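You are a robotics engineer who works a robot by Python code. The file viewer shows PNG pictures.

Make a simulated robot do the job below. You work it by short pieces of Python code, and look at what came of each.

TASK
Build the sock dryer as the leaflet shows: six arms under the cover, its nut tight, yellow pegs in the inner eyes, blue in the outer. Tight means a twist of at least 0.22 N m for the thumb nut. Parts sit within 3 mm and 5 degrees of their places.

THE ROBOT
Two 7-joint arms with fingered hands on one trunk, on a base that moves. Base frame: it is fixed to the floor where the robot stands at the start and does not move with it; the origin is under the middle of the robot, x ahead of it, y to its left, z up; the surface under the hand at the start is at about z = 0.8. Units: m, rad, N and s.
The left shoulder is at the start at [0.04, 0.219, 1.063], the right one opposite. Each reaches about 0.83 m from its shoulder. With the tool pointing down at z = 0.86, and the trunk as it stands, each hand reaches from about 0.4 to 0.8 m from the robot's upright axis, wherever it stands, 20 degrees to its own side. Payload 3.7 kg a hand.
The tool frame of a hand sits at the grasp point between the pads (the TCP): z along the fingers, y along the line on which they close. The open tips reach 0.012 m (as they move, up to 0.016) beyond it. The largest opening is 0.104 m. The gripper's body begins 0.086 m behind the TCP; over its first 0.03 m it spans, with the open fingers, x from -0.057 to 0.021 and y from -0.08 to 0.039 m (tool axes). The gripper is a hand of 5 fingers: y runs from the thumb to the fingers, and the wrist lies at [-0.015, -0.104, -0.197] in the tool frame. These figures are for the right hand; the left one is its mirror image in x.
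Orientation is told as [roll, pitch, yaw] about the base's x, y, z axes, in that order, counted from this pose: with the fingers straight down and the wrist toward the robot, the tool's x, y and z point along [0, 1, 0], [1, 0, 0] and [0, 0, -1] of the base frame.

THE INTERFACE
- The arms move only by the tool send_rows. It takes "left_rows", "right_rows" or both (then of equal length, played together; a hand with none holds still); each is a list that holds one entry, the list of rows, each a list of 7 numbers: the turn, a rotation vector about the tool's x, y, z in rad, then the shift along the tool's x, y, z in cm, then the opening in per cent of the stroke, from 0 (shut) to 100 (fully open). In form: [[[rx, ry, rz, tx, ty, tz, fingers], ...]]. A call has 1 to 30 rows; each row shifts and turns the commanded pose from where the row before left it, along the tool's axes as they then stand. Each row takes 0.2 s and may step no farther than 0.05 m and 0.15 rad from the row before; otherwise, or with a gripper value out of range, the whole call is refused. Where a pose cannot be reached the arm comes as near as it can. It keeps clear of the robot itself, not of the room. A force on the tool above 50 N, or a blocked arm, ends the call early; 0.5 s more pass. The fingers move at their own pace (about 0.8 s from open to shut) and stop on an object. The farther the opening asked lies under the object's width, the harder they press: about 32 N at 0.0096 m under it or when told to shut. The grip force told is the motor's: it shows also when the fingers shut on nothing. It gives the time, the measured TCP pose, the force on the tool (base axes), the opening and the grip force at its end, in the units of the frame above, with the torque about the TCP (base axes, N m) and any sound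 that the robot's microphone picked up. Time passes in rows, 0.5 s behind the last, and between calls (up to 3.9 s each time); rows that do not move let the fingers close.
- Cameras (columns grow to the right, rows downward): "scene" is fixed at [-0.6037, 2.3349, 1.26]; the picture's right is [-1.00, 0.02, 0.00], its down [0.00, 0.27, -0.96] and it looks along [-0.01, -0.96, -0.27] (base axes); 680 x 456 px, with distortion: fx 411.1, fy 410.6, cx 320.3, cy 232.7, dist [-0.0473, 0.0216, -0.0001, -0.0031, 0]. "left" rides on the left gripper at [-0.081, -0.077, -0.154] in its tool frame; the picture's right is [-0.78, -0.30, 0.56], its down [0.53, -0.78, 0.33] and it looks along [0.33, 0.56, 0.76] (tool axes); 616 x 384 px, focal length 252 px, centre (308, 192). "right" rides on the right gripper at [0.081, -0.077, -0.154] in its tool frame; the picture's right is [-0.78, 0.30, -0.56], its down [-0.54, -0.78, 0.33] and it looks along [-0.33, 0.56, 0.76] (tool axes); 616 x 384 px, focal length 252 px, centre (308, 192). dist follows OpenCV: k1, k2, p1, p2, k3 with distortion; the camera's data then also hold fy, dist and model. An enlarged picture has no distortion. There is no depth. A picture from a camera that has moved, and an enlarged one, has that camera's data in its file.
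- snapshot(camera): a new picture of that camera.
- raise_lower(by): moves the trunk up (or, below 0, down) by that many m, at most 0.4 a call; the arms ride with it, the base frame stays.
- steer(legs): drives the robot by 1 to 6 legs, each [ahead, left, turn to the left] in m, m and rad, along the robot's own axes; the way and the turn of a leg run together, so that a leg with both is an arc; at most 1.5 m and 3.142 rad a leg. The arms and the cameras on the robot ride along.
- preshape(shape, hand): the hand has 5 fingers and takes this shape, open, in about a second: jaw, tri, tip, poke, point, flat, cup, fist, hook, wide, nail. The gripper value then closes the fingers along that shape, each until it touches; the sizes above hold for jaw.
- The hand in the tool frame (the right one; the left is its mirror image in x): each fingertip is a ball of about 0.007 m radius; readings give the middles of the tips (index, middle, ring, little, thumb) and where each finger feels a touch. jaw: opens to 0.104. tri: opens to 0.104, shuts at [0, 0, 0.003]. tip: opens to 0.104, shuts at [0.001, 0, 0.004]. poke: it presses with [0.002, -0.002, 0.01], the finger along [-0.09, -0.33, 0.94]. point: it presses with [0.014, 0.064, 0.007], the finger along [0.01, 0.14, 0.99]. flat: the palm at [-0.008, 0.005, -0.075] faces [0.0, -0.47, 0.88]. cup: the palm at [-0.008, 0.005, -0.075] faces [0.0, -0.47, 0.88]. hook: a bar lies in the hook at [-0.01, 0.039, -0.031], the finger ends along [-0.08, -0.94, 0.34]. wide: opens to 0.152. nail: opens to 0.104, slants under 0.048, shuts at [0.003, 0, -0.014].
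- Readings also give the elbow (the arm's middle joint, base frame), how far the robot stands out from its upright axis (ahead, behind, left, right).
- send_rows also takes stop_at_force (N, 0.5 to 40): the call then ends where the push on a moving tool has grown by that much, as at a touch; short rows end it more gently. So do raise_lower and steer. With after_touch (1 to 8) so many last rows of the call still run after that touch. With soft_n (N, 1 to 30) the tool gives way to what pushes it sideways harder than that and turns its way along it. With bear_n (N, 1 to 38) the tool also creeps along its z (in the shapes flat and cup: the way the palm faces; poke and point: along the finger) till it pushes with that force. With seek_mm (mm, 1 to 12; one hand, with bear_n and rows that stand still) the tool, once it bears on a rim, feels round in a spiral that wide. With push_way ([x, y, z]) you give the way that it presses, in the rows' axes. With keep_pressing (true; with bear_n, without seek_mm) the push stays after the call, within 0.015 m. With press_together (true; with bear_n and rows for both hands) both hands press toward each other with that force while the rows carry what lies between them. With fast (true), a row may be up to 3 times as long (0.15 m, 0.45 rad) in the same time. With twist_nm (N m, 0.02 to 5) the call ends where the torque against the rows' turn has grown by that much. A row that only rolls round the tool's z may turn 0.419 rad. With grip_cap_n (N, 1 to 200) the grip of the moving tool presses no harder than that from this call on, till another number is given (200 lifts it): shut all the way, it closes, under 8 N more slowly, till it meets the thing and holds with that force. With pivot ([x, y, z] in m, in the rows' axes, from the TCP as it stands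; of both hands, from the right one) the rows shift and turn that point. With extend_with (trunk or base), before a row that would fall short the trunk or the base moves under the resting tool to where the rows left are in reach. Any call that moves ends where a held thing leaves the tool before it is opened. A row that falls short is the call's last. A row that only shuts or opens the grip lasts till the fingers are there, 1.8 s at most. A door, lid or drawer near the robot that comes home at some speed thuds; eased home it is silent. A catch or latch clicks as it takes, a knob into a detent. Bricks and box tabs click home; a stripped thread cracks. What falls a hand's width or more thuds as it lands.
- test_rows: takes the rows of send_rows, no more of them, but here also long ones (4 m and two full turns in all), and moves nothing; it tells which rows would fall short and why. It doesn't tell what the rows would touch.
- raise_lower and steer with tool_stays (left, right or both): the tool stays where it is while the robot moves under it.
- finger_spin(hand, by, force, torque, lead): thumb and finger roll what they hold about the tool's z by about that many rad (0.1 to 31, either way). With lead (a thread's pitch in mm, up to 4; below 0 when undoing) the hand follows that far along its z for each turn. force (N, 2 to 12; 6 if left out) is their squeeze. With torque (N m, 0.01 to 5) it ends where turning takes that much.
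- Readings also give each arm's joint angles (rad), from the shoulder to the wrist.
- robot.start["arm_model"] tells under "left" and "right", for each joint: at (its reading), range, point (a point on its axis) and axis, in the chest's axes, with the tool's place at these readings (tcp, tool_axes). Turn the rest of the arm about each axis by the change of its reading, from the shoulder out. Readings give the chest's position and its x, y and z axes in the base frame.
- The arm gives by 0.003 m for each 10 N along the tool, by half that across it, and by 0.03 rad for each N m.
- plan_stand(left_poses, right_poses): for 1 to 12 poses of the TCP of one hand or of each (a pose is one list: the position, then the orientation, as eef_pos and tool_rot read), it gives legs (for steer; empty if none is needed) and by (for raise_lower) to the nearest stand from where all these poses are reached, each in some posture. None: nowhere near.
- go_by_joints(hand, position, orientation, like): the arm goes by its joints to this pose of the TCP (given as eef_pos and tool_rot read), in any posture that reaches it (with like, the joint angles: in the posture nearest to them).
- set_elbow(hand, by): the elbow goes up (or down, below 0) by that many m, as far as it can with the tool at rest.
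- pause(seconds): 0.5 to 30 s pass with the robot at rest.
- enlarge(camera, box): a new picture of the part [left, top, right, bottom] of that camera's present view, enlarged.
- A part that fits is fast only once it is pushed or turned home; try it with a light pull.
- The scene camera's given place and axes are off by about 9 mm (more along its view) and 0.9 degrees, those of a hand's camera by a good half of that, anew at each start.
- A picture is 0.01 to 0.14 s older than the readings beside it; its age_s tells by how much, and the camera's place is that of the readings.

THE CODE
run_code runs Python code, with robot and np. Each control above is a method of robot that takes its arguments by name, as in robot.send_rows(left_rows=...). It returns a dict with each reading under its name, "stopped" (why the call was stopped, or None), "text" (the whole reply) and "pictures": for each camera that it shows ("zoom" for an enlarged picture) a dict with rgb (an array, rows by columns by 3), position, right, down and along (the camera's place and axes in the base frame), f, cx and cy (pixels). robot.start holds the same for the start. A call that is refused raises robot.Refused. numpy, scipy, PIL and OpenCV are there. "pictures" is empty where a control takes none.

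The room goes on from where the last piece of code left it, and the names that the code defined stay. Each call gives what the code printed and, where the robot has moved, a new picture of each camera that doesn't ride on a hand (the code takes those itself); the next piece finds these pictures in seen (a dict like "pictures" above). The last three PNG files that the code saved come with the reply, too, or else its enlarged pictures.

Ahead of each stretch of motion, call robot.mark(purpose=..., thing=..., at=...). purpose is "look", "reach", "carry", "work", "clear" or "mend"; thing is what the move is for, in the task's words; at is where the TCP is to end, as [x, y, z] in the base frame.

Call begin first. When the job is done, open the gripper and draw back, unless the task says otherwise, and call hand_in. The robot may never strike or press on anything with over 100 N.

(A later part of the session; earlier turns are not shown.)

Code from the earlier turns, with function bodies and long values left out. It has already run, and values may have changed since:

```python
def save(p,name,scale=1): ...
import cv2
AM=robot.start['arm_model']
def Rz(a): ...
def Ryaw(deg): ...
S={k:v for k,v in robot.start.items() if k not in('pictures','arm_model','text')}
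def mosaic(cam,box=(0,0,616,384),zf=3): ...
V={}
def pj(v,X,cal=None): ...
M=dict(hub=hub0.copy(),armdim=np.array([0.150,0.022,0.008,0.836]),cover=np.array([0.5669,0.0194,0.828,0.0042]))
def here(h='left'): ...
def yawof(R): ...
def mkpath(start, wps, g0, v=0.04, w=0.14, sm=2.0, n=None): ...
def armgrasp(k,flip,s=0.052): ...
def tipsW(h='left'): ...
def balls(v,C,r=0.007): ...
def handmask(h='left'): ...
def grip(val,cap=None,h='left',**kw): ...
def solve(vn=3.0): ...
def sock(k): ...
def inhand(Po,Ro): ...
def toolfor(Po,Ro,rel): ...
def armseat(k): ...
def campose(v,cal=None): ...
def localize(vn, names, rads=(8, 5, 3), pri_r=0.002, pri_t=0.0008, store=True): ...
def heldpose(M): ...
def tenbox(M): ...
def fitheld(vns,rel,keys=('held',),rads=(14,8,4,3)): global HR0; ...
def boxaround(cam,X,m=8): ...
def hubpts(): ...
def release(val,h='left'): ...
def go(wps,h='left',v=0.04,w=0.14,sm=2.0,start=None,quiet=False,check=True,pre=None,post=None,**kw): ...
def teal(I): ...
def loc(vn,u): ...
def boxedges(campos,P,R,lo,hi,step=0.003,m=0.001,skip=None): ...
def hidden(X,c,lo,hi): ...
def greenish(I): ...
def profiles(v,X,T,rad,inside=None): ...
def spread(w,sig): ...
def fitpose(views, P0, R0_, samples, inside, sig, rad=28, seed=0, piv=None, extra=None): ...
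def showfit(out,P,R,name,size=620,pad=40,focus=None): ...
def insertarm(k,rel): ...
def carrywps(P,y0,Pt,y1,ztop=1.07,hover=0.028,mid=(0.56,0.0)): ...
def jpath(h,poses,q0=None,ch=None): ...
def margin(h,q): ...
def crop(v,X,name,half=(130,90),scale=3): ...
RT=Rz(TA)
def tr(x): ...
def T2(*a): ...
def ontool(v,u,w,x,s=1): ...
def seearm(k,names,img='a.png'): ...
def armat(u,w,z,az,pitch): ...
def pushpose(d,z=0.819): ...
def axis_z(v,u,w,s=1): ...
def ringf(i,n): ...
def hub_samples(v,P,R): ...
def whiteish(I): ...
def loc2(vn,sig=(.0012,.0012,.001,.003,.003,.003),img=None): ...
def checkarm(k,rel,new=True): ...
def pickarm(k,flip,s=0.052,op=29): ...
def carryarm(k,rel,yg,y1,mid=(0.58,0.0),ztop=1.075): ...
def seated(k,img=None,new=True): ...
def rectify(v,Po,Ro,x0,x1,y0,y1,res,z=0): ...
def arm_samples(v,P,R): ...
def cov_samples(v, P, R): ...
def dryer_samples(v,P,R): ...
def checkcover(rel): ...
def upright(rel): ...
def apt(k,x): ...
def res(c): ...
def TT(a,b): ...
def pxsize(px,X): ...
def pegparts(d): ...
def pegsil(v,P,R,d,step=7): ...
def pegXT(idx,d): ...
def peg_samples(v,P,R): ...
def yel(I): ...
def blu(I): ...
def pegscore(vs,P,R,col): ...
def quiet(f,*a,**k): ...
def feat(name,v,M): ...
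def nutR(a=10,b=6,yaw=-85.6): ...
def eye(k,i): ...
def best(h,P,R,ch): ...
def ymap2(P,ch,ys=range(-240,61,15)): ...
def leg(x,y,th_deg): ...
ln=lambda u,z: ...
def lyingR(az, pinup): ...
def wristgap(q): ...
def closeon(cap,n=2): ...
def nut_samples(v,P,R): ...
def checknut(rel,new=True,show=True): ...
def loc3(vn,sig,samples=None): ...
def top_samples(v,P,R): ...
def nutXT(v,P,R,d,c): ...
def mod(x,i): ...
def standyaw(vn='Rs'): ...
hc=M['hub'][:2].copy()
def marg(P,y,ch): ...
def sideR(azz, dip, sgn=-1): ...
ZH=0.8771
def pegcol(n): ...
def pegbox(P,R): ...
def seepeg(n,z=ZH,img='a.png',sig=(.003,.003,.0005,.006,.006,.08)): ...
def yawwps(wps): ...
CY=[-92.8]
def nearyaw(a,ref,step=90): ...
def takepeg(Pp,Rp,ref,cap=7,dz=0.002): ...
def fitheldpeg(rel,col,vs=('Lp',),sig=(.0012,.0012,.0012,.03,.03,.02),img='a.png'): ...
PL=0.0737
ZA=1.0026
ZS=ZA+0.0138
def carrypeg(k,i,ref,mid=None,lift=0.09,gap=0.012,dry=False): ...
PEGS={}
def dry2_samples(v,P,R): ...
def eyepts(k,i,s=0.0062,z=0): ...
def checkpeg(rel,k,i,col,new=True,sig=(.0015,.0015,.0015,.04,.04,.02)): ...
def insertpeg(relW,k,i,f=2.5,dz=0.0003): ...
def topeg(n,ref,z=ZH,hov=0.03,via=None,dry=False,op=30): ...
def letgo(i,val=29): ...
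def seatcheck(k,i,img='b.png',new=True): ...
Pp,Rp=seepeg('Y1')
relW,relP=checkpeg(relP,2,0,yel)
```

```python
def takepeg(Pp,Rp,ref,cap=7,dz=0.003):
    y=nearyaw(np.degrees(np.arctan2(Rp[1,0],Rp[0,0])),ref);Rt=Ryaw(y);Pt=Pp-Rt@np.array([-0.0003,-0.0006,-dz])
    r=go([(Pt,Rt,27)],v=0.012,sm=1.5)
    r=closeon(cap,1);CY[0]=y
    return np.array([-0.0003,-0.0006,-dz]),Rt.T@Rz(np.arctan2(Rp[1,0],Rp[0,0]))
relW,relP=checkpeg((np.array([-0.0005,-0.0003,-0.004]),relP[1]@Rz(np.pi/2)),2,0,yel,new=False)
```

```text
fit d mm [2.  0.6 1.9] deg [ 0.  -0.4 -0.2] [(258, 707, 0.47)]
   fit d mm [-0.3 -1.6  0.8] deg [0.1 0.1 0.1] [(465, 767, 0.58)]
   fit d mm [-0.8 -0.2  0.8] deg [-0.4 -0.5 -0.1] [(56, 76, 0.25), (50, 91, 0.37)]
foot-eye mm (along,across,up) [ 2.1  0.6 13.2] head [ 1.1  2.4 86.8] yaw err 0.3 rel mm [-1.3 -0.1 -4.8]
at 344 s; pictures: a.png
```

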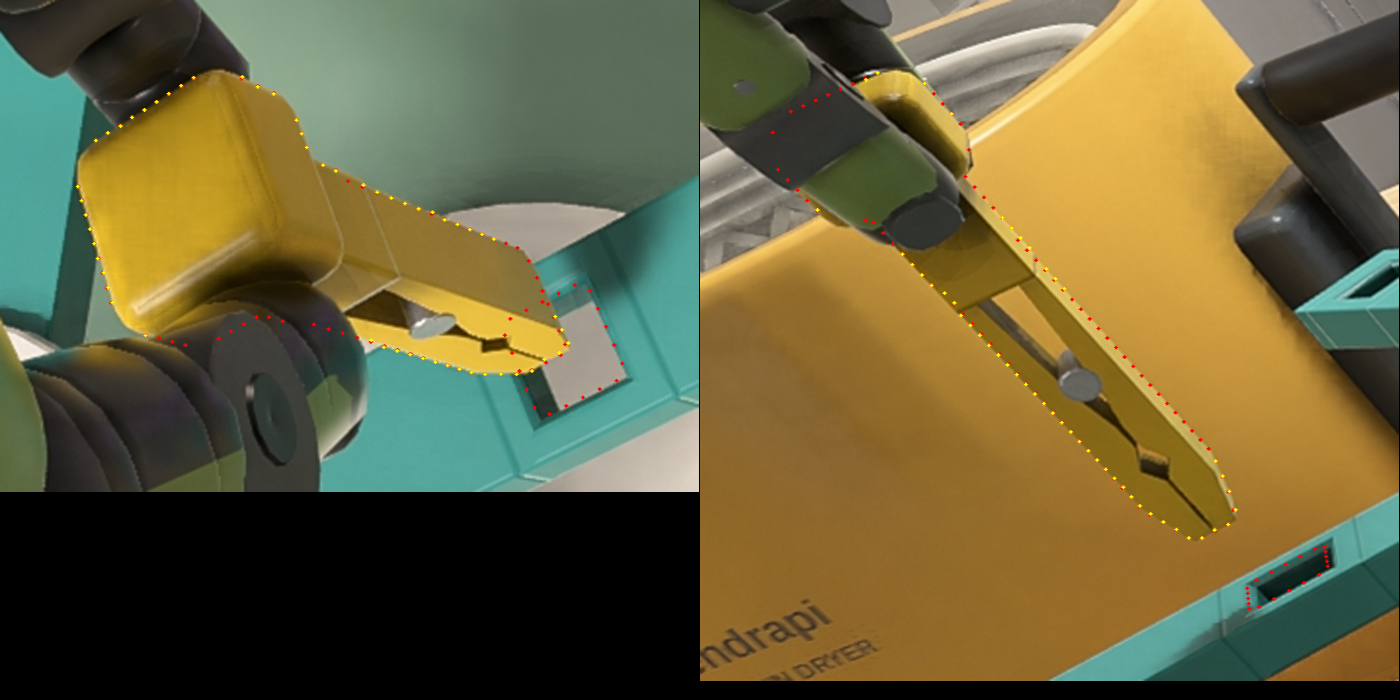

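```python
r=insertpeg(relW,2,0)
relW,relP=checkpeg(relP,2,0,yel)
```

```text
t 348.7 stopped stopped in row 12 (left hand): the force on the tool changed by as much as was asked; the commanded pose now lies on the row's line, as far along as the tool got | left [0.5351, -0.1864, 1.0124] [   0.7   -1.2 -154.5] F [-2.0, 0.3, 1.3] T [0.0, 0.02, -0.02] w 0.0133 gf 6.6
    stopped in row 12 (left hand): the force on the tool changed by as much as was asked; the commanded pose now lies on the row's line, as far along as the tool got
   rows 12 err mm [ 2.   0.2 -0.6] deg [ 0.01 -0.24 -0.2 ] q [ 1.7   1.04 -1.77  1.68  2.26 -1.23 -1.31]
   fit d mm [2.1 0.7 1. ] deg [ 0.1  0.  -0.4] [(154, 719, 0.42)]
   fit d mm [-0.6 -1.   2.5] deg [0.1 0.1 0. ] [(460, 768, 0.61)]
   fit d mm [-0.8  0.4  1.5] deg [-0.9  0.2  0.4] [(49, 77, 0.22), (16, 77, 0.28)]
foot-eye mm (along,across,up) [  0.1  -0.9 -58.1] head [ 0.2 -1.4 15.6] yaw err 0.5 rel mm [-2.  -0.6 -6.4]
at 349 s; pictures: scene, a.png
```

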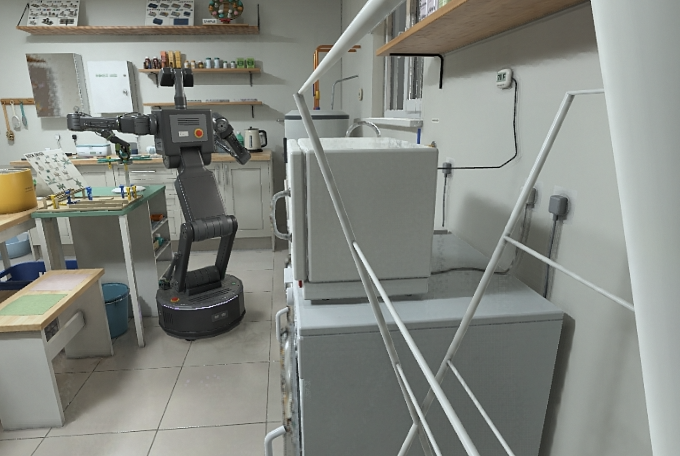

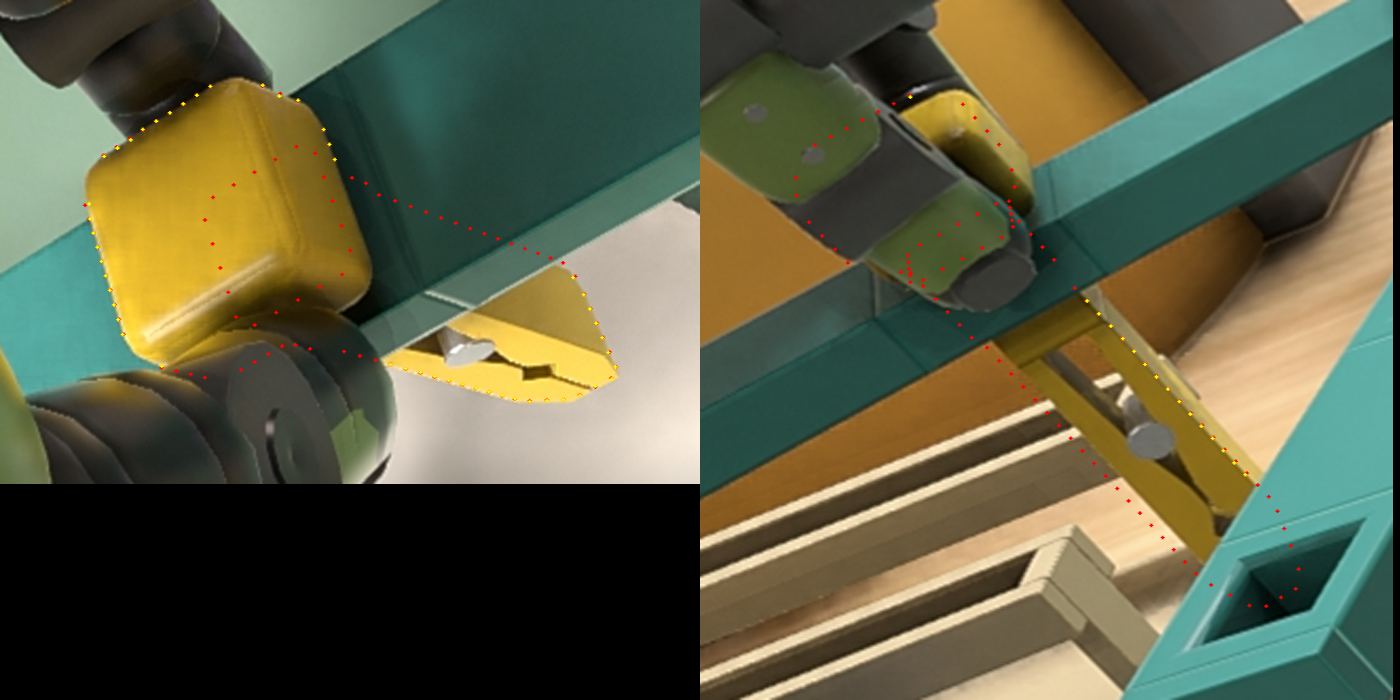

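```python
letgo(0);PEGS[(2,0)]='Y1'
r=topeg('Y3',-183)
seatcheck(2,0)
Pp,Rp=seepeg('Y3')
```

```text
t 350.0 stopped None | left [0.5376, -0.1863, 1.0121] [   0.7   -1.2 -154.6] F [-0.6, 0.0, 0.8] T [0.01, 0.05, 0.01] w 0.0332 gf 0.0
   tips [[-0.002, 0.023, 0.0039], [0.0084, -0.0047, -0.0476], [0.0255, -0.0078, -0.0574], [0.0365, -0.0076, -0.0628], [-0.0009, -0.0236, 0.0021]]
rows 12 cost 1.1588964488828364 0.19
t 352.9 stopped None | left [0.4139, 0.0083, 0.9076] [  0.1  -0.2 177.2] F [-0.6, -0.6, 0.1] T [0.0, 0.01, 0.03] w 0.0327 gf 0.1
   rows 12 err mm [-1.4 -0.1 -0.8] deg [-0.11  0.15  0.08] q [ 1.43  1.43 -1.89  2.31  1.92 -1.18 -1.6 ]
   fit d mm [-0.3 -0.   0.3] deg [-0.5 -0.3  0.5] [(24, 77, 0.13)]
seat 2 0 mm [ 0.1 -0.4  0.3] tilt [-0.3 -0.5]
   fit d mm [0.9 0.4 0.3] deg [-0.2 -0.1 -0. ] [(62, 77, 0.3)]
Y3 [0.4178 0.0089 0.8774] yaw -2.9
at 353 s; pictures: scene, b.png, a.png
```

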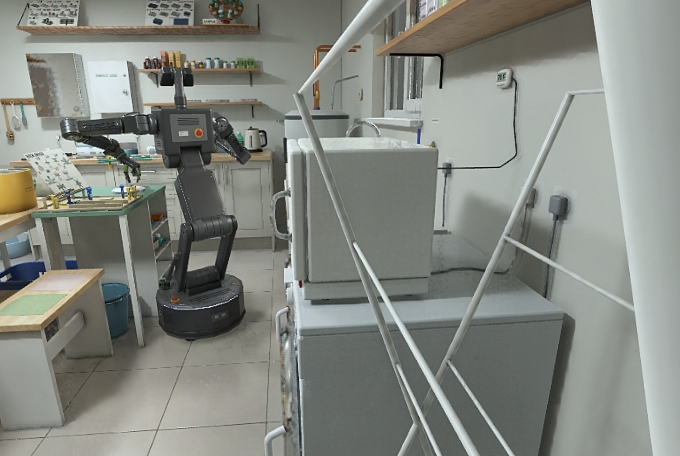

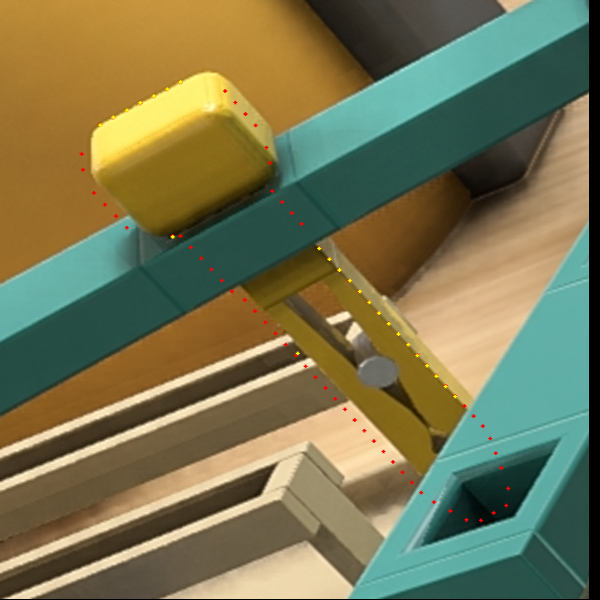

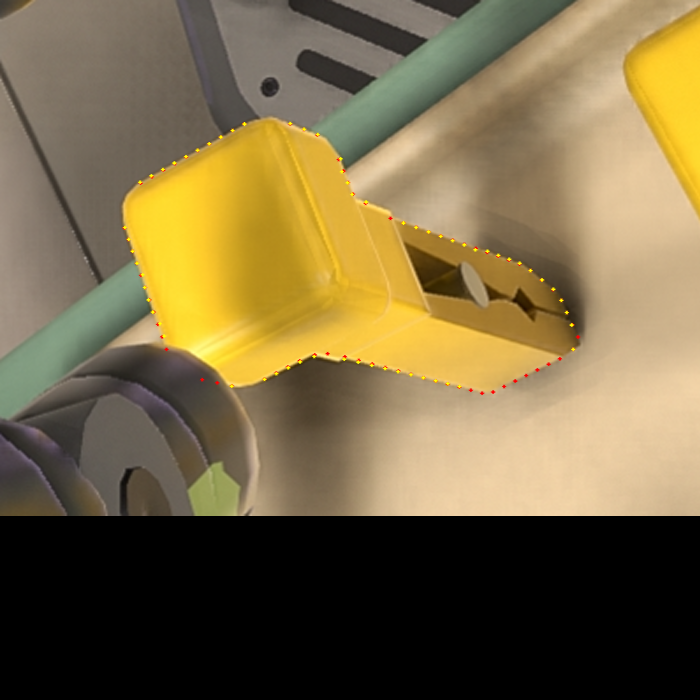

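```python
relP=takepeg(Pp,Rp,-183,dz=0.002)
r=carrypeg(3,0,-184)
relW,relP=checkpeg(relP,3,0,yel)
```

```text
t 354.4 stopped None | left [0.4171, 0.0088, 0.8755] [  0.1  -0.2 177.2] F [-0.2, 0.5, 0.8] T [0.02, 0.03, 0.0] w 0.0305 gf 0.0
   rows 5 err mm [-1.   1.1  1.4] deg [-0.11  0.15  0.22] q [ 1.47  1.38 -2.05  2.26  1.89 -1.09 -1.64]
t 355.9 stopped None | left [0.4172, 0.0087, 0.8757] [  0.1  -0.2 177.2] F [0.6, -0.4, 0.6] T [0.03, 0.01, 0.03] w 0.0187 gf 6.6
   tips [-0.001, 0.0146, 0.0034] [0.0, -0.0147, 0.0038]
rows 16 cost 2.279005702975335 min foot z over dryer 1.031
t 360.0 stopped None | left [0.4741, -0.2727, 1.0853] [ -0.3   0.1 175.7] F [0.3, 0.1, -0.6] T [-0.01, 0.01, -0.02] w 0.0165 gf 6.7
   rows 16 err mm [-0.5 -1.9 -0.7] deg [ 0.24  0.04 -0.23] q [ 1.77  0.58 -1.68  1.34  2.38 -1.59 -1.54]
   fit d mm [1.4 0.5 1.8] deg [-0.1 -0.  -0.1] [(213, 609, 0.41)]
   fit d mm [-0.9 -1.2  2.6] deg [0.2 0.1 0.1] [(401, 768, 0.59)]
   fit d mm [-1.3 -0.2  0. ] deg [-0.1 -2.2  0.7] [(61, 72, 0.53), (84, 106, 0.56)]
foot-eye mm (along,across,up) [-0.2  2.4  9.6] head [ 2.6  2.7 83.2] yaw err 0.5 rel mm [-0.1  0.9 -2. ]
at 360 s; pictures: scene, a.png
```

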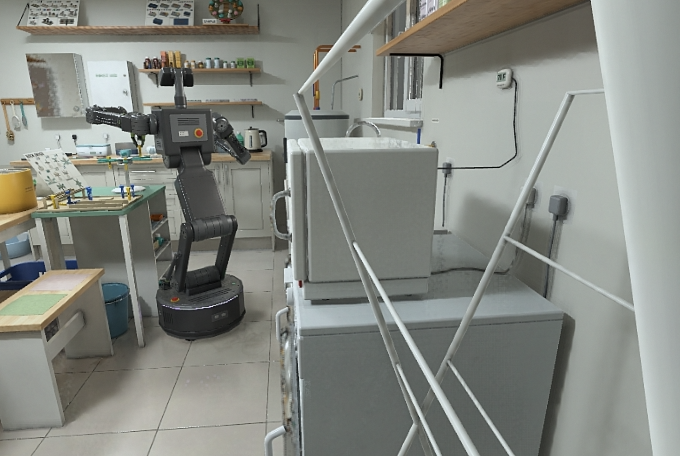

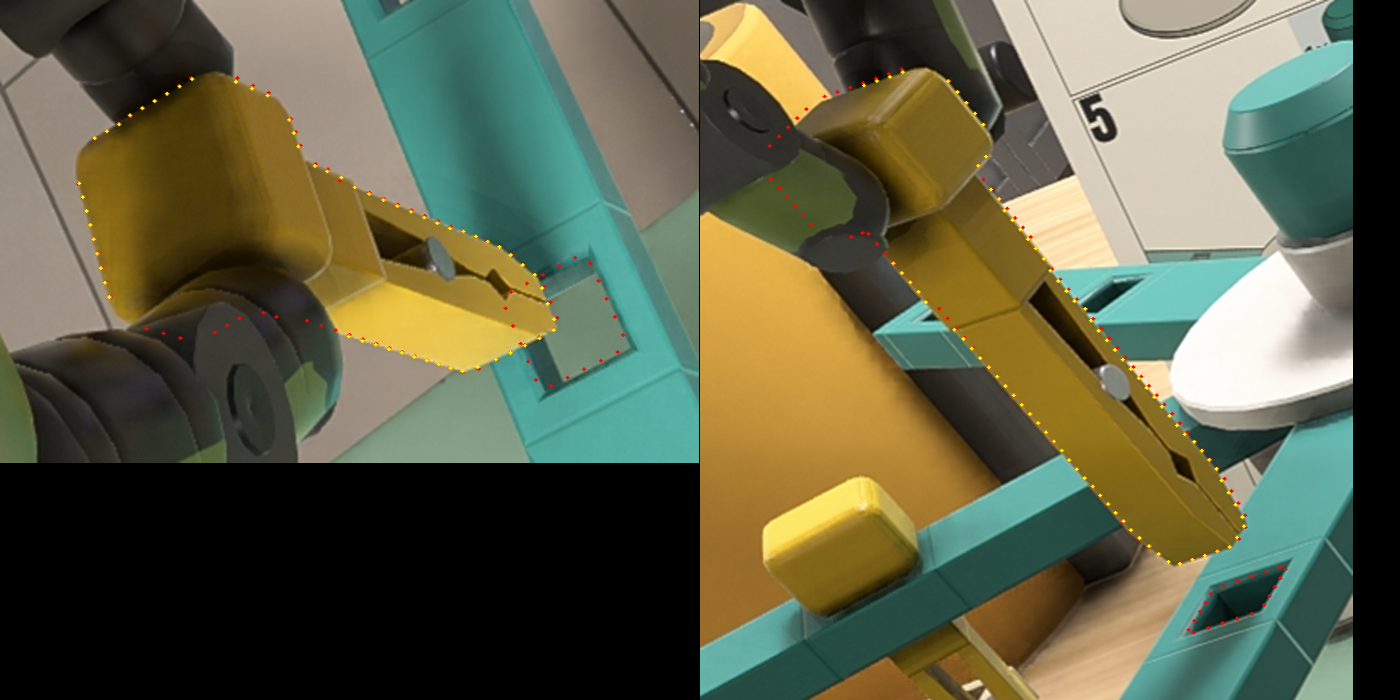

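```python
r=insertpeg(relW,3,0)
relW,relP=checkpeg(relP,3,0,yel)
```

```text
t 363.9 stopped stopped in row 11 (left hand): the force on the tool changed by as much as was asked; the commanded pose now lies on the row's line, as far along as the tool got | left [0.4764, -0.2702, 1.0176] [ -0.3  -2.1 175.2] F [0.6, -0.5, 0.6] T [-0.06, -0.04, 0.0] w 0.0166 gf 6.9
    stopped in row 11 (left hand): the force on the tool changed by as much as was asked; the commanded pose now lies on the row's line, as far along as the tool got
   rows 11 err mm [-1.   1.   0.7] deg [ 0.29 -0.14  0.04] q [ 1.65  0.59 -1.72  1.34  2.34 -1.51 -1.63]
   fit d mm [0.2 2.  1. ] deg [ 0.1 -0.  -0. ] [(135, 658, 0.52)]
   fit d mm [ 0.1 -1.   2.4] deg [ 0.1  0.1 -0.1] [(316, 767, 0.51)]
   fit d mm [0.  0.1 0.1] deg [ 0.3 -0.3 -0.1] [(38, 73, 0.35), (57, 86, 0.59)]
foot-eye mm (along,across,up) [ -0.8  -0.4 -58. ] head [-0.3  0.2 15.7] yaw err -0.1 rel mm [-0.2  0.9 -2.1]
at 364 s; pictures: scene, a.png
```

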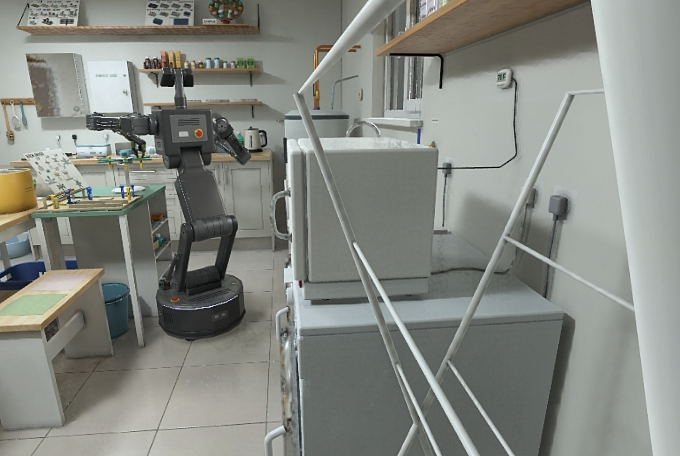

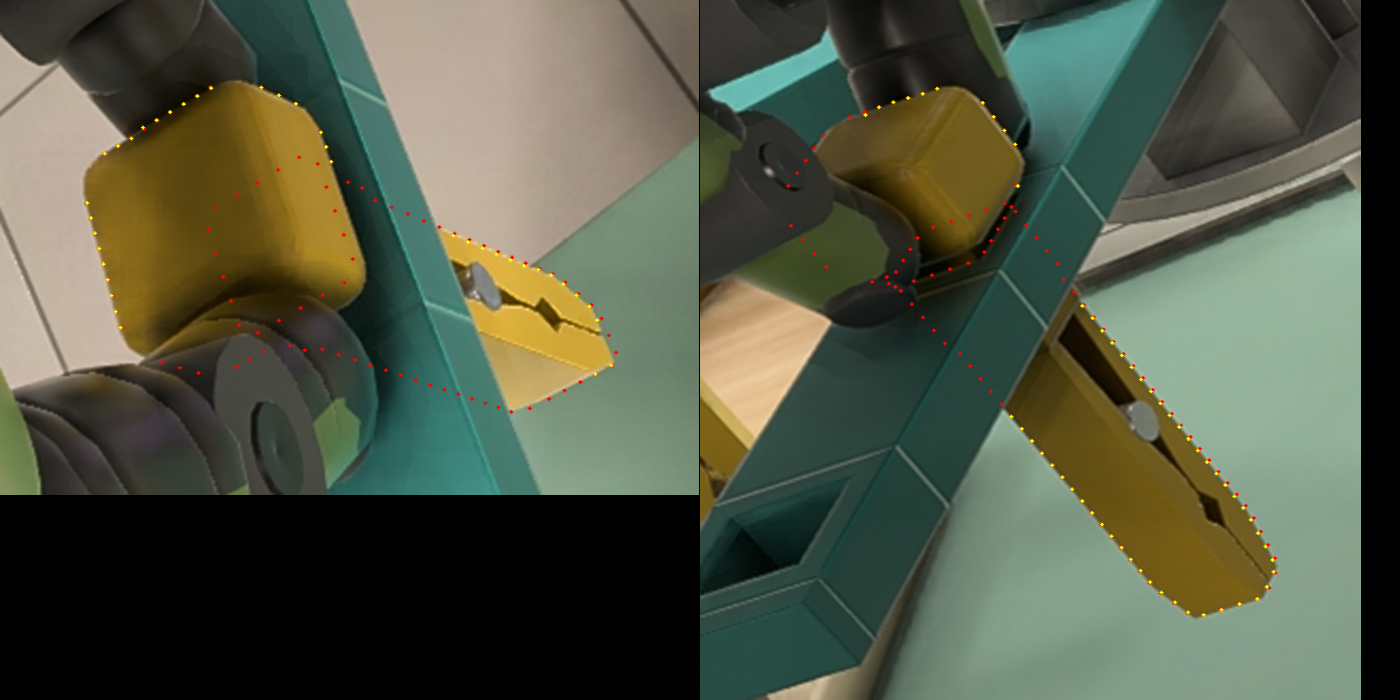

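```python
letgo(0,27);PEGS[(3,0)]='Y3'
r=topeg('Y2',-180)
seatcheck(3,0)
Pp,Rp=seepeg('Y2')
```

```text
t 365.1 stopped None | left [0.4763, -0.2701, 1.0179] [ -0.2  -2.1 175.4] F [0.5, -0.6, 0.8] T [0.05, 0.02, -0.02] w 0.0267 gf 0.1
   tips [[-0.0006, 0.0204, 0.0047], [0.0083, -0.0026, -0.0577], [0.0254, -0.0037, -0.0656], [0.036, -0.0061, -0.0704], [-0.0001, -0.02, 0.0032]]
rows 15 cost 2.6679197539112693 0.16
t 369.2 stopped None | left [0.43, 0.0549, 0.9057] [  0.5  -0.2 179.6] F [0.3, -0.9, 0.5] T [0.01, 0.02, 0.01] w 0.0319 gf 0.1
   rows 15 err mm [ 0.5 -2.2 -1.6] deg [-0.29  0.14 -0.28] q [ 1.44  1.64 -1.92  2.33  1.92 -1.24 -1.73]
   fit d mm [-0.1 -0.3  0.2] deg [-0.5  0.9  3.1] [(69, 85, 0.41)]
seat 3 0 mm [-0.1  0.1  0.2] tilt [-0.9 -0.5]
   fit d mm [ 0.  -0.8 -0.7] deg [ 0.  -0.2 -0.5] [(68, 77, 0.28)]
Y2 [0.4301 0.0558 0.8764] yaw -0.7
at 369 s; pictures: scene, b.png, a.png
```

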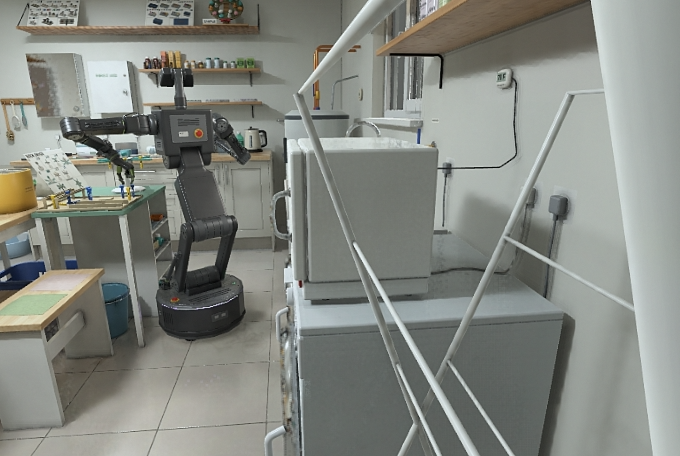

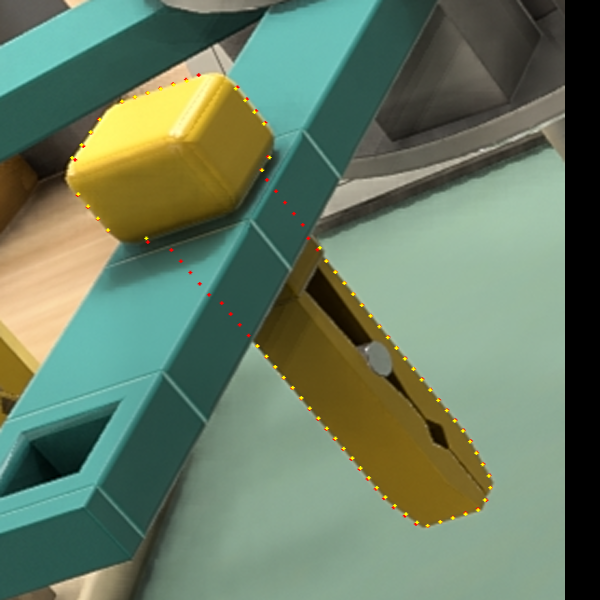

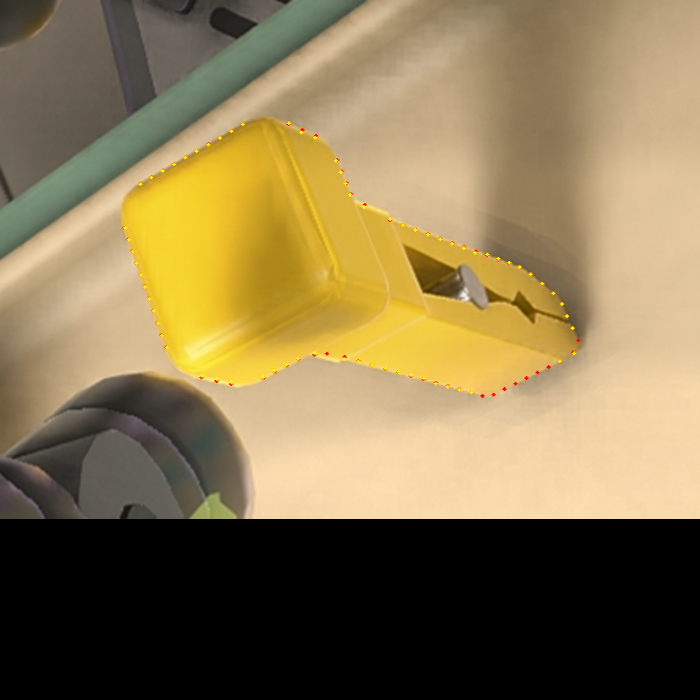

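```python
relP=takepeg(Pp,Rp,-180,dz=0.0015)
r=carrypeg(-2,0,-124)
relW,relP=checkpeg(relP,-2,0,yel)
V['Lw']=mosaic('left',(0,0,616,384),3);save(V['Lw'],'b.png',0.7)
```

```text
t 370.7 stopped None | left [0.4307, 0.0549, 0.8748] [  0.1   0.2 179.5] F [-0.6, 0.6, -0.3] T [-0.01, 0.03, 0.02] w 0.0305 gf 0.2
   rows 5 err mm [ 0.8 -0.6 -0.3] deg [-0.11 -0.15  0.13] q [ 1.37  1.58 -1.97  2.28  1.86 -1.15 -1.76]
t 371.8 stopped None | left [0.4306, 0.0554, 0.8749] [  0.2   0.2 179.5] F [0.1, -0.8, 0.7] T [-0.01, 0.02, 0.02] w 0.017 gf 7.2
   tips [-0.0013, 0.012, 0.004] [-0.0004, -0.0172, 0.003]
rows 19 cost 3.3710848101768915 min foot z over dryer 1.029
t 376.6 stopped None | left [0.5201, -0.3644, 1.0852] [  -0.2    0.2 -123.9] F [0.4, 0.3, 0.6] T [0.02, 0.0, 0.02] w 0.0156 gf 7.0
   rows 19 err mm [ 0.5 -0.8 -0.8] deg [0.17 0.   0.17] q [ 1.78  0.61 -1.7   1.34  2.1  -1.06 -0.63]
   fit d mm [ 1.9 -0.   1.6] deg [ 0.1 -0.  -0.1] [(223, 611, 0.3)]
   fit d mm [0.1 0.1 0.5] deg [0.1 0.1 0.1] [(418, 768, 0.56)]
   fit d mm [0.8 1.  1.2] deg [-0.6  0.1 -0.9] [(52, 72, 0.47), (80, 95, 0.67)]
foot-eye mm (along,across,up) [-0.1 -1.3 10.4] head [-0.1 -2.1 84.1] yaw err -0.6 rel mm [-1.4 -1.4 -2.6]
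at 377 s; pictures: scene, a.png, b.png
```

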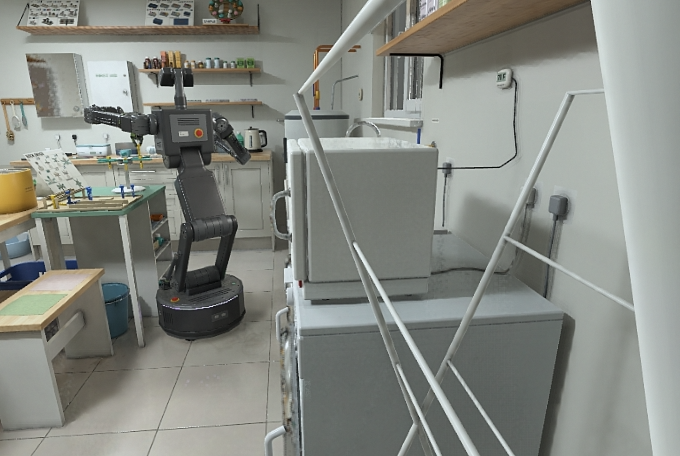

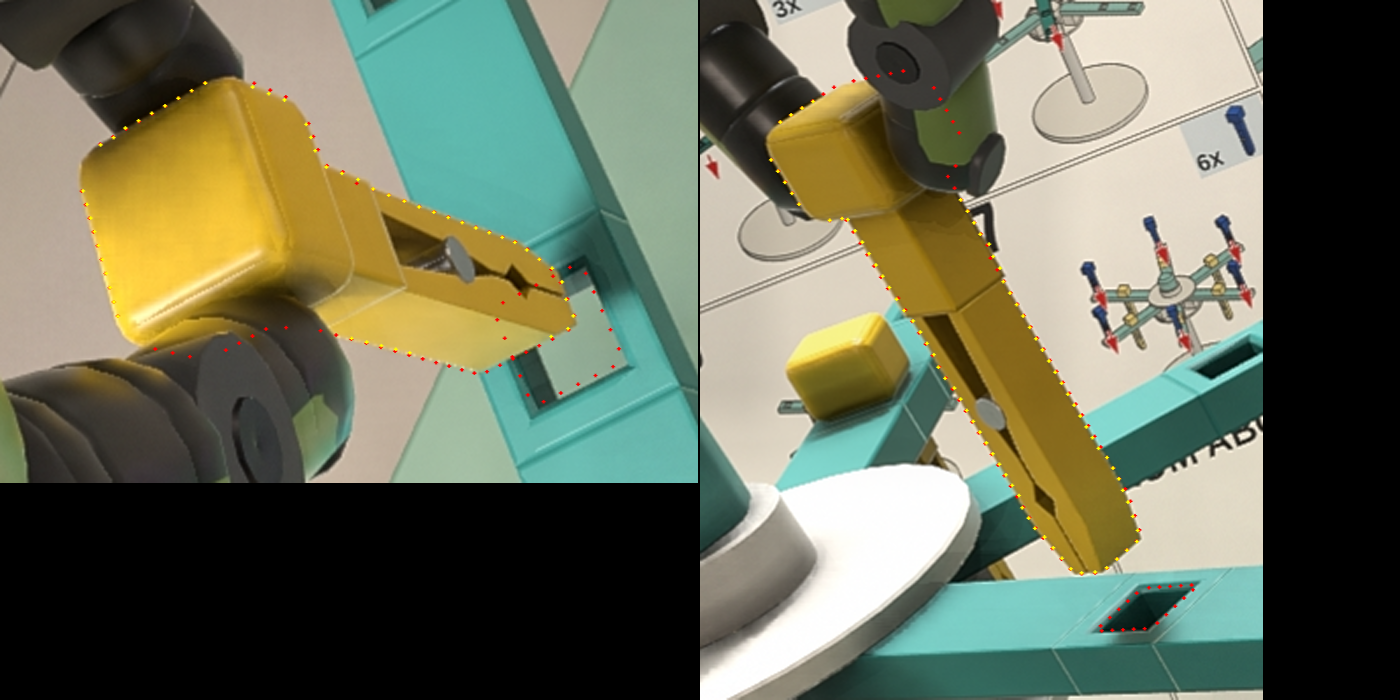

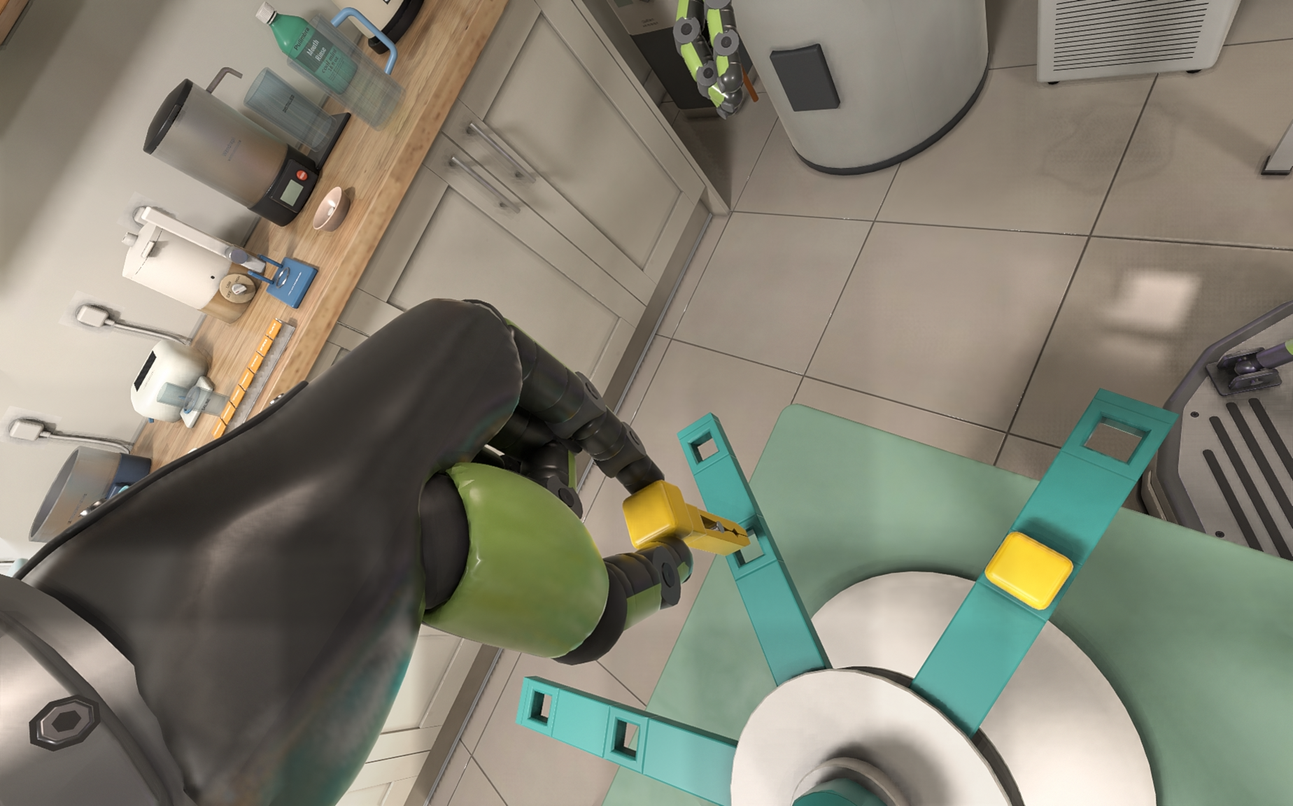

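```python
def head_samples(v,P,R):
    X,T=peg_samples(v,P,R);k=X[:,2]>-0.0139;return X[k],T[k]
def topcheck(keys,vn='Lw',img='b.png'):
    v=V[vn];quiet(loc3,vn,(.0015,.0015,.001,.003,.003,.003),dry2_samples);ims=[]
    for k,i in keys:
        p,ph=eye(k,i);P=np.r_[p[:2],ZS];u=pj(v,P)[0];H,W=v['rgb'].shape[:2]
        if not(40<u[0]<W-40 and 40<u[1]<H-40):print(k,i,'not in view');continue
        Po,Ro,out=quiet(fitpose,[v],P,Rz(ph),head_samples,yel if i==0 else blu,(.001,.001,.0005,.005,.005,.08),rad=16)
        print(k,i,'off mm',(Rz(ph).T@(Po-P)*1000).round(1),'yaw',np.degrees(np.arctan2((Rz(ph).T@Ro)[1,0],(Rz(ph).T@Ro)[0,0])).round(1),'n',len(out[0][3]),len(out[0][1]))
        im=rectify(v,np.r_[p[:2],ZS-0.002],Rz(ph),-0.025,0.025,-0.025,0.025,0.000125);ims.append(im['rgb'] if isinstance(im,dict) else im)
    if ims and img:save(np.concatenate(ims,1),img)
topcheck([(3,0)])
```

```text
3 0 off mm [ 0.4 -0.1  0.2] yaw -0.9 n 36 36
at 377 s; pictures: b.png
```

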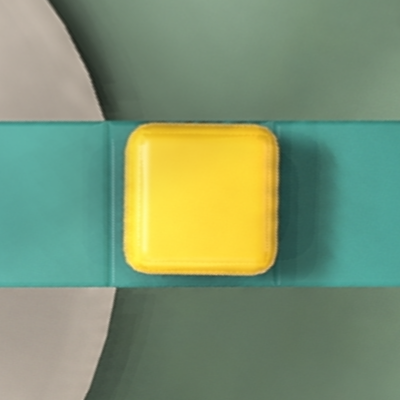

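```python
r=insertpeg(relW,-2,0,dz=0.0015)
relW,relP=checkpeg(relP,-2,0,yel)
```

```text
t 380.1 stopped None | left [0.521, -0.3673, 1.0174] [  -0.5    0.1 -123.4] F [-0.5, -0.2, 2.2] T [-0.02, 0.01, -0.03] w 0.015 gf 6.6
   rows 11 err mm [-1.  -0.8  0.7] deg [-0.02 -0.07 -0.33] q [ 1.66  0.61 -1.73  1.34  2.06 -0.95 -0.66]
   fit d mm [ 0.7 -1.   1.6] deg [ 0.3 -0.1  0. ] [(151, 617, 0.51)]
   fit d mm [0.1 0.2 0.7] deg [0.1 0.1 0.1] [(397, 768, 0.7)]
   fit d mm [ 0.  -0.2 -0.3] deg [-0.3 -0.2 -0.9] [(39, 72, 0.14), (52, 76, 0.69)]
foot-eye mm (along,across,up) [ -0.2   0.6 -57.5] head [-0.3  0.1 16.2] yaw err -1.3 rel mm [-1.3 -1.4 -2.4]
at 380 s; pictures: scene, a.png
```

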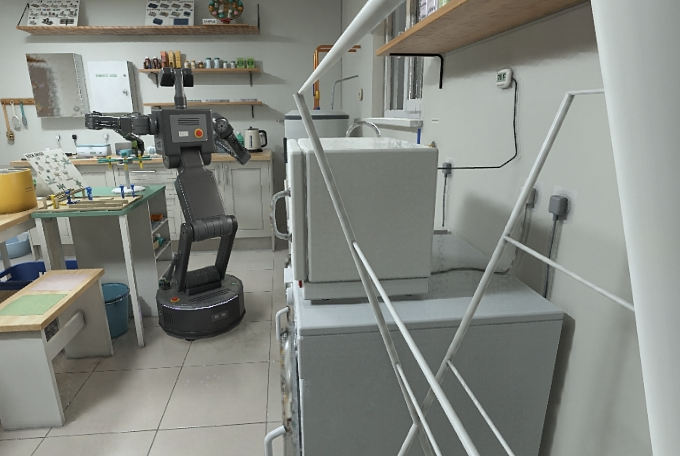

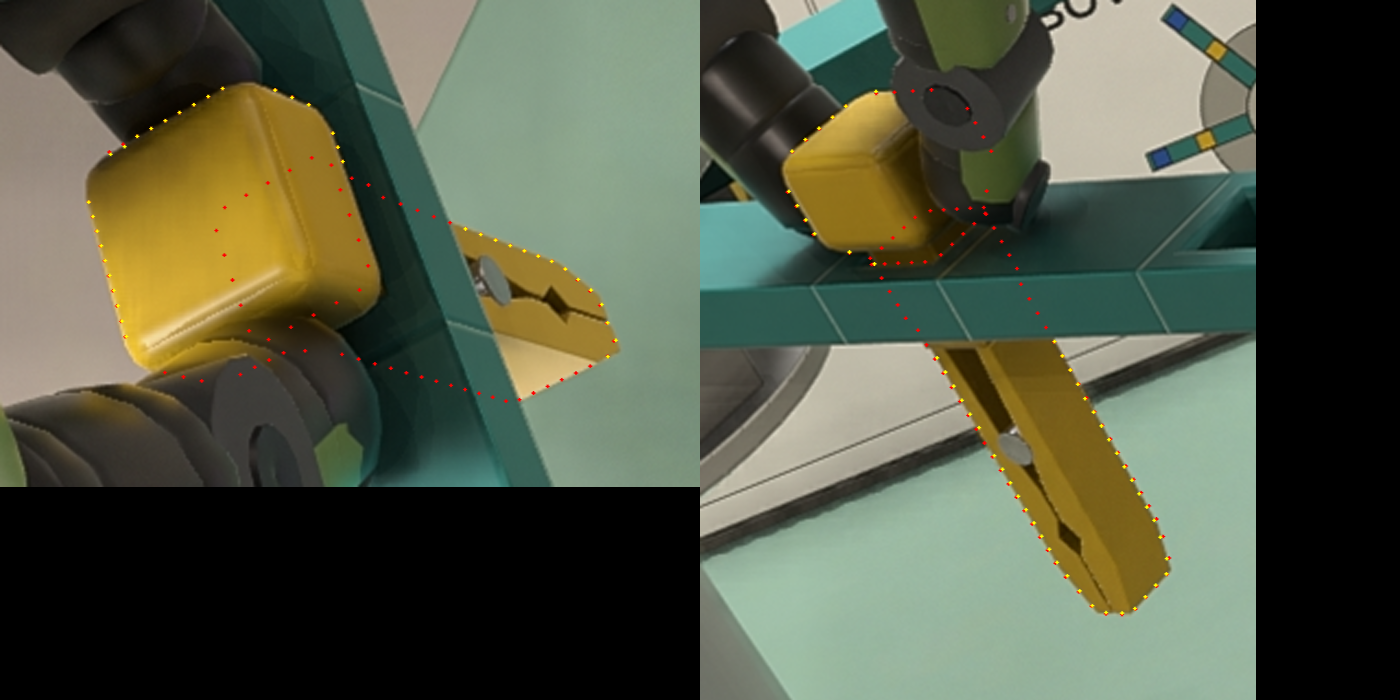

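```python
def handcaps(w=0.019,sp=None):
    a=w/2+0.005;d=a-0.0145
    C=[[(-0.001,a,0.004,0.007),(-0.002,0.026+0.8*d,-0.011,0.0085),(-0.005,0.036+0.5*d,-0.035,0.0105),(-0.008,0.020,-0.075,0.013)],
       [(0,-a,0.004,0.009),(-0.002,-0.023-0.8*d,-0.022,0.0105),(-0.006,-0.036-0.5*d,-0.058,0.017),(-0.002,-0.055,-0.11,0.022)],
       [(0.0085,-0.0035,-0.05,0.007),(0.010,0.006,-0.034,0.0085),(0.011,0.028,-0.037,0.0105),(0.011,0.020,-0.078,0.013)],
       [(0.025,-0.007,-0.057,0.007),(0.027,0.003,-0.04,0.0085),(0.028,0.025,-0.041,0.0105),(0.029,0.016,-0.08,0.013)],
       [(0.036,-0.008,-0.062,0.007),(0.040,0.002,-0.05,0.008),(0.043,0.018,-0.053,0.0095),(0.046,0.008,-0.087,0.012)],
       [(-0.006,0.016,-0.08,0.016),(0.002,-0.045,-0.135,0.026)],[(0.042,0.006,-0.088,0.016),(0.03,-0.05,-0.135,0.026)],
       [(0.015,-0.055,-0.14,0.036),(0.015,-0.1045,-0.197,0.042)],[(-0.081,-0.077,-0.154,0.025),(-0.088,-0.089,-0.170,0.025)]]
    out=[]
    for ch_ in C:
        ch_=np.array(ch_,float)
        for p,q in zip(ch_[:-1],ch_[1:]):
            n=max(2,int(np.linalg.norm(q[:3]-p[:3])/0.006));out.append(p+(q-p)*np.linspace(0,1,n)[:,None])
    return np.concatenate(out)
def showhand(v,P,R,name,w=0.019,scale=1):
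    H=handcaps(w);C=P+H[:,:3]@R.T;m=np.zeros(v['rgb'].shape[:2],np.uint8)
    for c,r_ in zip(C,H[:,3]):cv2.fillPoly(m,[balls(v,[c],r_)[0].astype(np.int32)],1)
    im=v['rgb'].copy();cs,_=cv2.findContours(m,cv2.RETR_LIST,cv2.CHAIN_APPROX_NONE);cv2.drawContours(im,cs,-1,(255,0,0),1);save(im,name,scale)
HV=[]
def handview(zf=4,name='b.png',scale=1):
    P,R=here();H=handcaps();v=mosaic('right',boxaround('right',P+H[:,:3]@R.T,28),zf);HV.append((v,P,R,S['left_grip_width']));showhand(v,P,R,name,scale=scale)
handview(5)
```

```text
at 380 s; pictures: b.png
```

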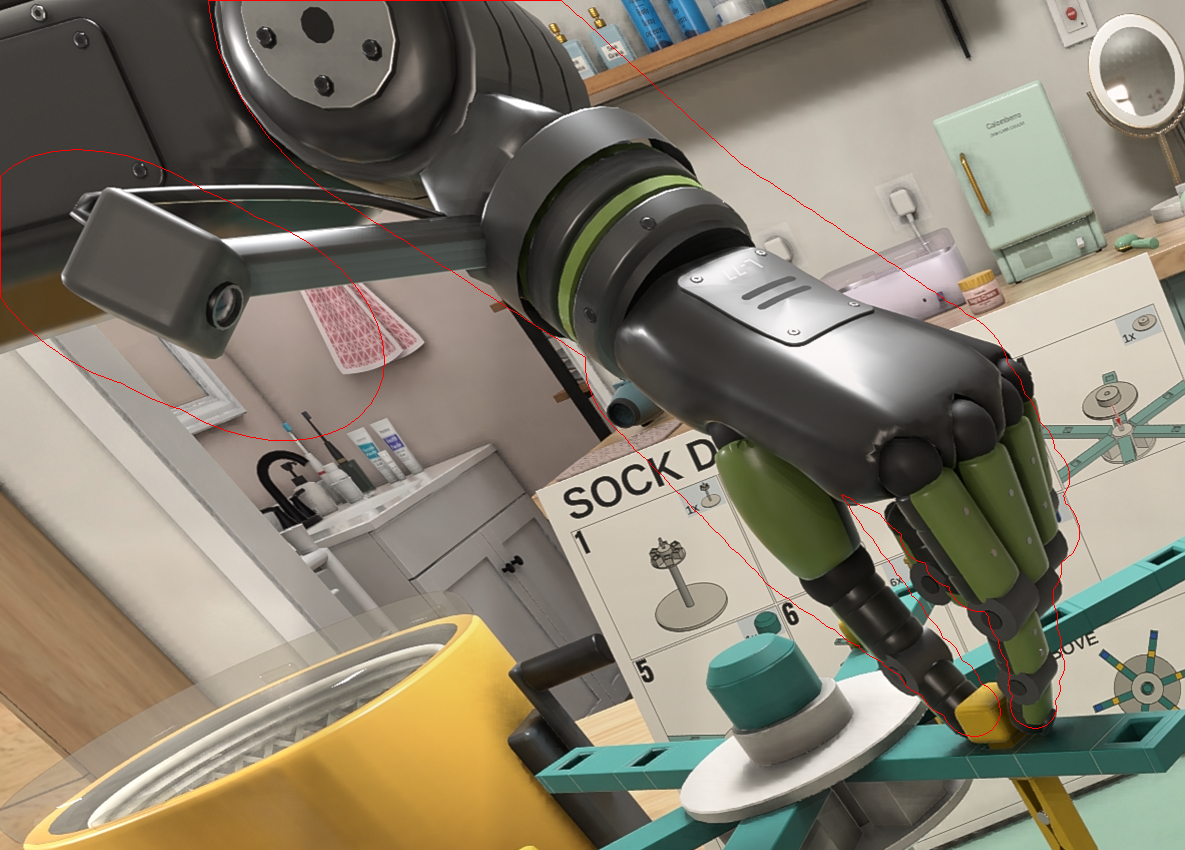

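```python
def sdbox(X,c,h,R=np.eye(3)):
    q=np.abs((X-c)@R)-h;return np.linalg.norm(q.clip(0),axis=1)+q.max(1).clip(None,0)
def sdcyl(X,c,r_,z0,z1):
    q=np.c_[np.linalg.norm(X[:,:2]-c,axis=1)-r_,np.abs(X[:,2]-(z0+z1)/2)-(z1-z0)/2];return np.linalg.norm(q.clip(0),axis=1)+q.max(1).clip(None,0)
def tb(u0,u1,w0,w1,z0,z1):return RT@np.array([(u0+u1)/2,(w0+w1)/2,(z0+z1)/2]),np.array([u1-u0,w1-w0,z1-z0])/2,RT
LEFT={'YF','B1','B2','BA','BB','BS'}
def obst(X,skip=()):
    D={'nut':sdcyl(X,hc,0.017,1.0,1.0435),'cover':sdcyl(X,hc,0.049,0.97,1.008),'floor':X[:,2]-0.804,'spin':sdcyl(X,np.array([1.025,0.218]),0.148,0.8,1.016),
       'rack1':sdbox(X,*tb(0.710,0.732,-0.069,0.225,0.8565,0.8665)),'rack2':sdbox(X,*tb(0.770,0.7915,-0.069,0.225,0.8565,0.8665)),'rim':sdbox(X,*tb(0.816,0.824,-0.1,0.3,0.8,0.814)),
       'rail1':sdbox(X,*tb(0.4,0.675,0.107,0.115,0.8,0.8255)),'rail2':sdbox(X,*tb(0.4,0.675,0.191,0.199,0.8,0.8255))}
    for k in range(-2,4):
        ph=M['hub'][3]+k*np.pi/3;D['arm%d'%k]=sdbox(X,np.r_[hc+0.1*np.array([np.cos(ph),np.sin(ph)]),0.9984],np.array([0.076,0.0105,0.0042]),Rz(ph))
    for (k,i) in PEGS:
        p,ph=eye(k,i);D['peg%d%d'%(k,i)]=np.minimum(sdbox(X,p+[0,0,0.0069],np.array([.0094,.0094,.0069]),Rz(ph)),sdbox(X,p+[0,0,-0.03],np.array([.0055,.0055,.03]),Rz(ph)))
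    for n in LEFT:D[n]=sdbox(X,np.r_[M[n][:2],0.842],np.array([.0094,.0094,0.0385 if n=='BS' else 0.0352]),Rz(M[n][2]))
    for s in skip:D.pop(s,None)
    return D
def clear(poses,rel=None,skip=(),skippeg=(),top=4,w=None):
    res={}
    for j,(P,R,g) in enumerate(poses):
        H=handcaps(w or max(0.019,g/1000+0.002));H[H[:,0]<-0.07,3]=0.02;X=P+H[:,:3]@R.T
        for n,d in obst(X,skip).items():
            d=d-H[:,3];m=d.argmin()
            if d[m]<res.get(n,(9,))[0]:res[n]=(d[m],j,H[m,:3].round(3))
        if rel is not None:
            X=P+(rel[0]+np.linspace(0.018,0.069,12)[:,None]*(-rel[1][:,2]))@R.T
            for n,d in obst(X,tuple(skip)+tuple(skippeg)).items():
                d=d-0.0058
                if d.min()<res.get('peg:'+n,(9,))[0]:res['peg:'+n]=(d.min(),j,'')
    print('   clear:',' | '.join('%s %.1f @%d %s'%(n,v[0]*1000,v[1],v[2]) for n,v in sorted(res.items(),key=lambda a:a[1][0])[:top]))
PEGS[(-2,0)]='Y2'
wps=topeg('YF',-84,dry=True);poses=mkpath(here(),wps,28);clear(poses[2:],skip=['peg-20'])
letgo(0,27)
r=topeg('YF',-84)
seatcheck(-2,0)
Pp,Rp=seepeg('YF',sig=(.004,.004,.0005,.006,.006,.15))
V['Lw']=mosaic('left',(0,0,616,384),4);save(V['Lw'],'c.png',0.6);V['YFh']=V['Lw']
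```

```text
rows 23 cost 2.823499317056151 0.51
   clear: nut 16.1 @2 [ 0.    -0.021  0.004] | YF 19.4 @20 [ 0.    -0.021  0.004] | rack1 29.1 @20 [ 0.    -0.021  0.004] | rack2 37.9 @20 [ 0.    -0.021  0.004]
t 381.4 stopped None | left [0.5212, -0.3673, 1.0169] [  -0.6    0.2 -123.4] F [0.4, 1.1, 1.2] T [0.07, 0.02, 0.03] w 0.0302 gf 7.0
   tips [[0.0002, 0.0201, 0.0028], [0.0082, -0.0037, -0.0496], [0.0247, -0.0067, -0.0556], [0.0359, -0.0077, -0.0631], [0.0004, -0.0186, 0.002]]
rows 23 cost 2.7867566546449107 0.51
t 387.5 stopped None | left [0.723, 0.2667, 0.9049] [ -0.2  -0.1 -83.9] F [-0.1, 0.2, -0.4] T [0.01, -0.01, 0.02] w 0.0294 gf 0.0
   rows 23 err mm [-0.5  1.9  0.1] deg [-0.18  0.26  0.2 ] q [ 1.96  2.09 -2.03  1.26  2.08 -1.3  -1.47]
   fit d mm [-0.1  0.3  0.2] deg [ 0.7  0.7 -3. ] [(54, 76, 0.53)]
seat -2 0 mm [ 0.  -0.1  0.2] tilt [-1.  -0.2]
   fit d mm [-0.4 -2.2  0.1] deg [-0.  -0.1 -3.8] [(48, 76, 0.13)]
YF [0.7259 0.2653 0.8772] yaw 92.1
at 388 s; pictures: scene, b.png, a.png, c.png
```

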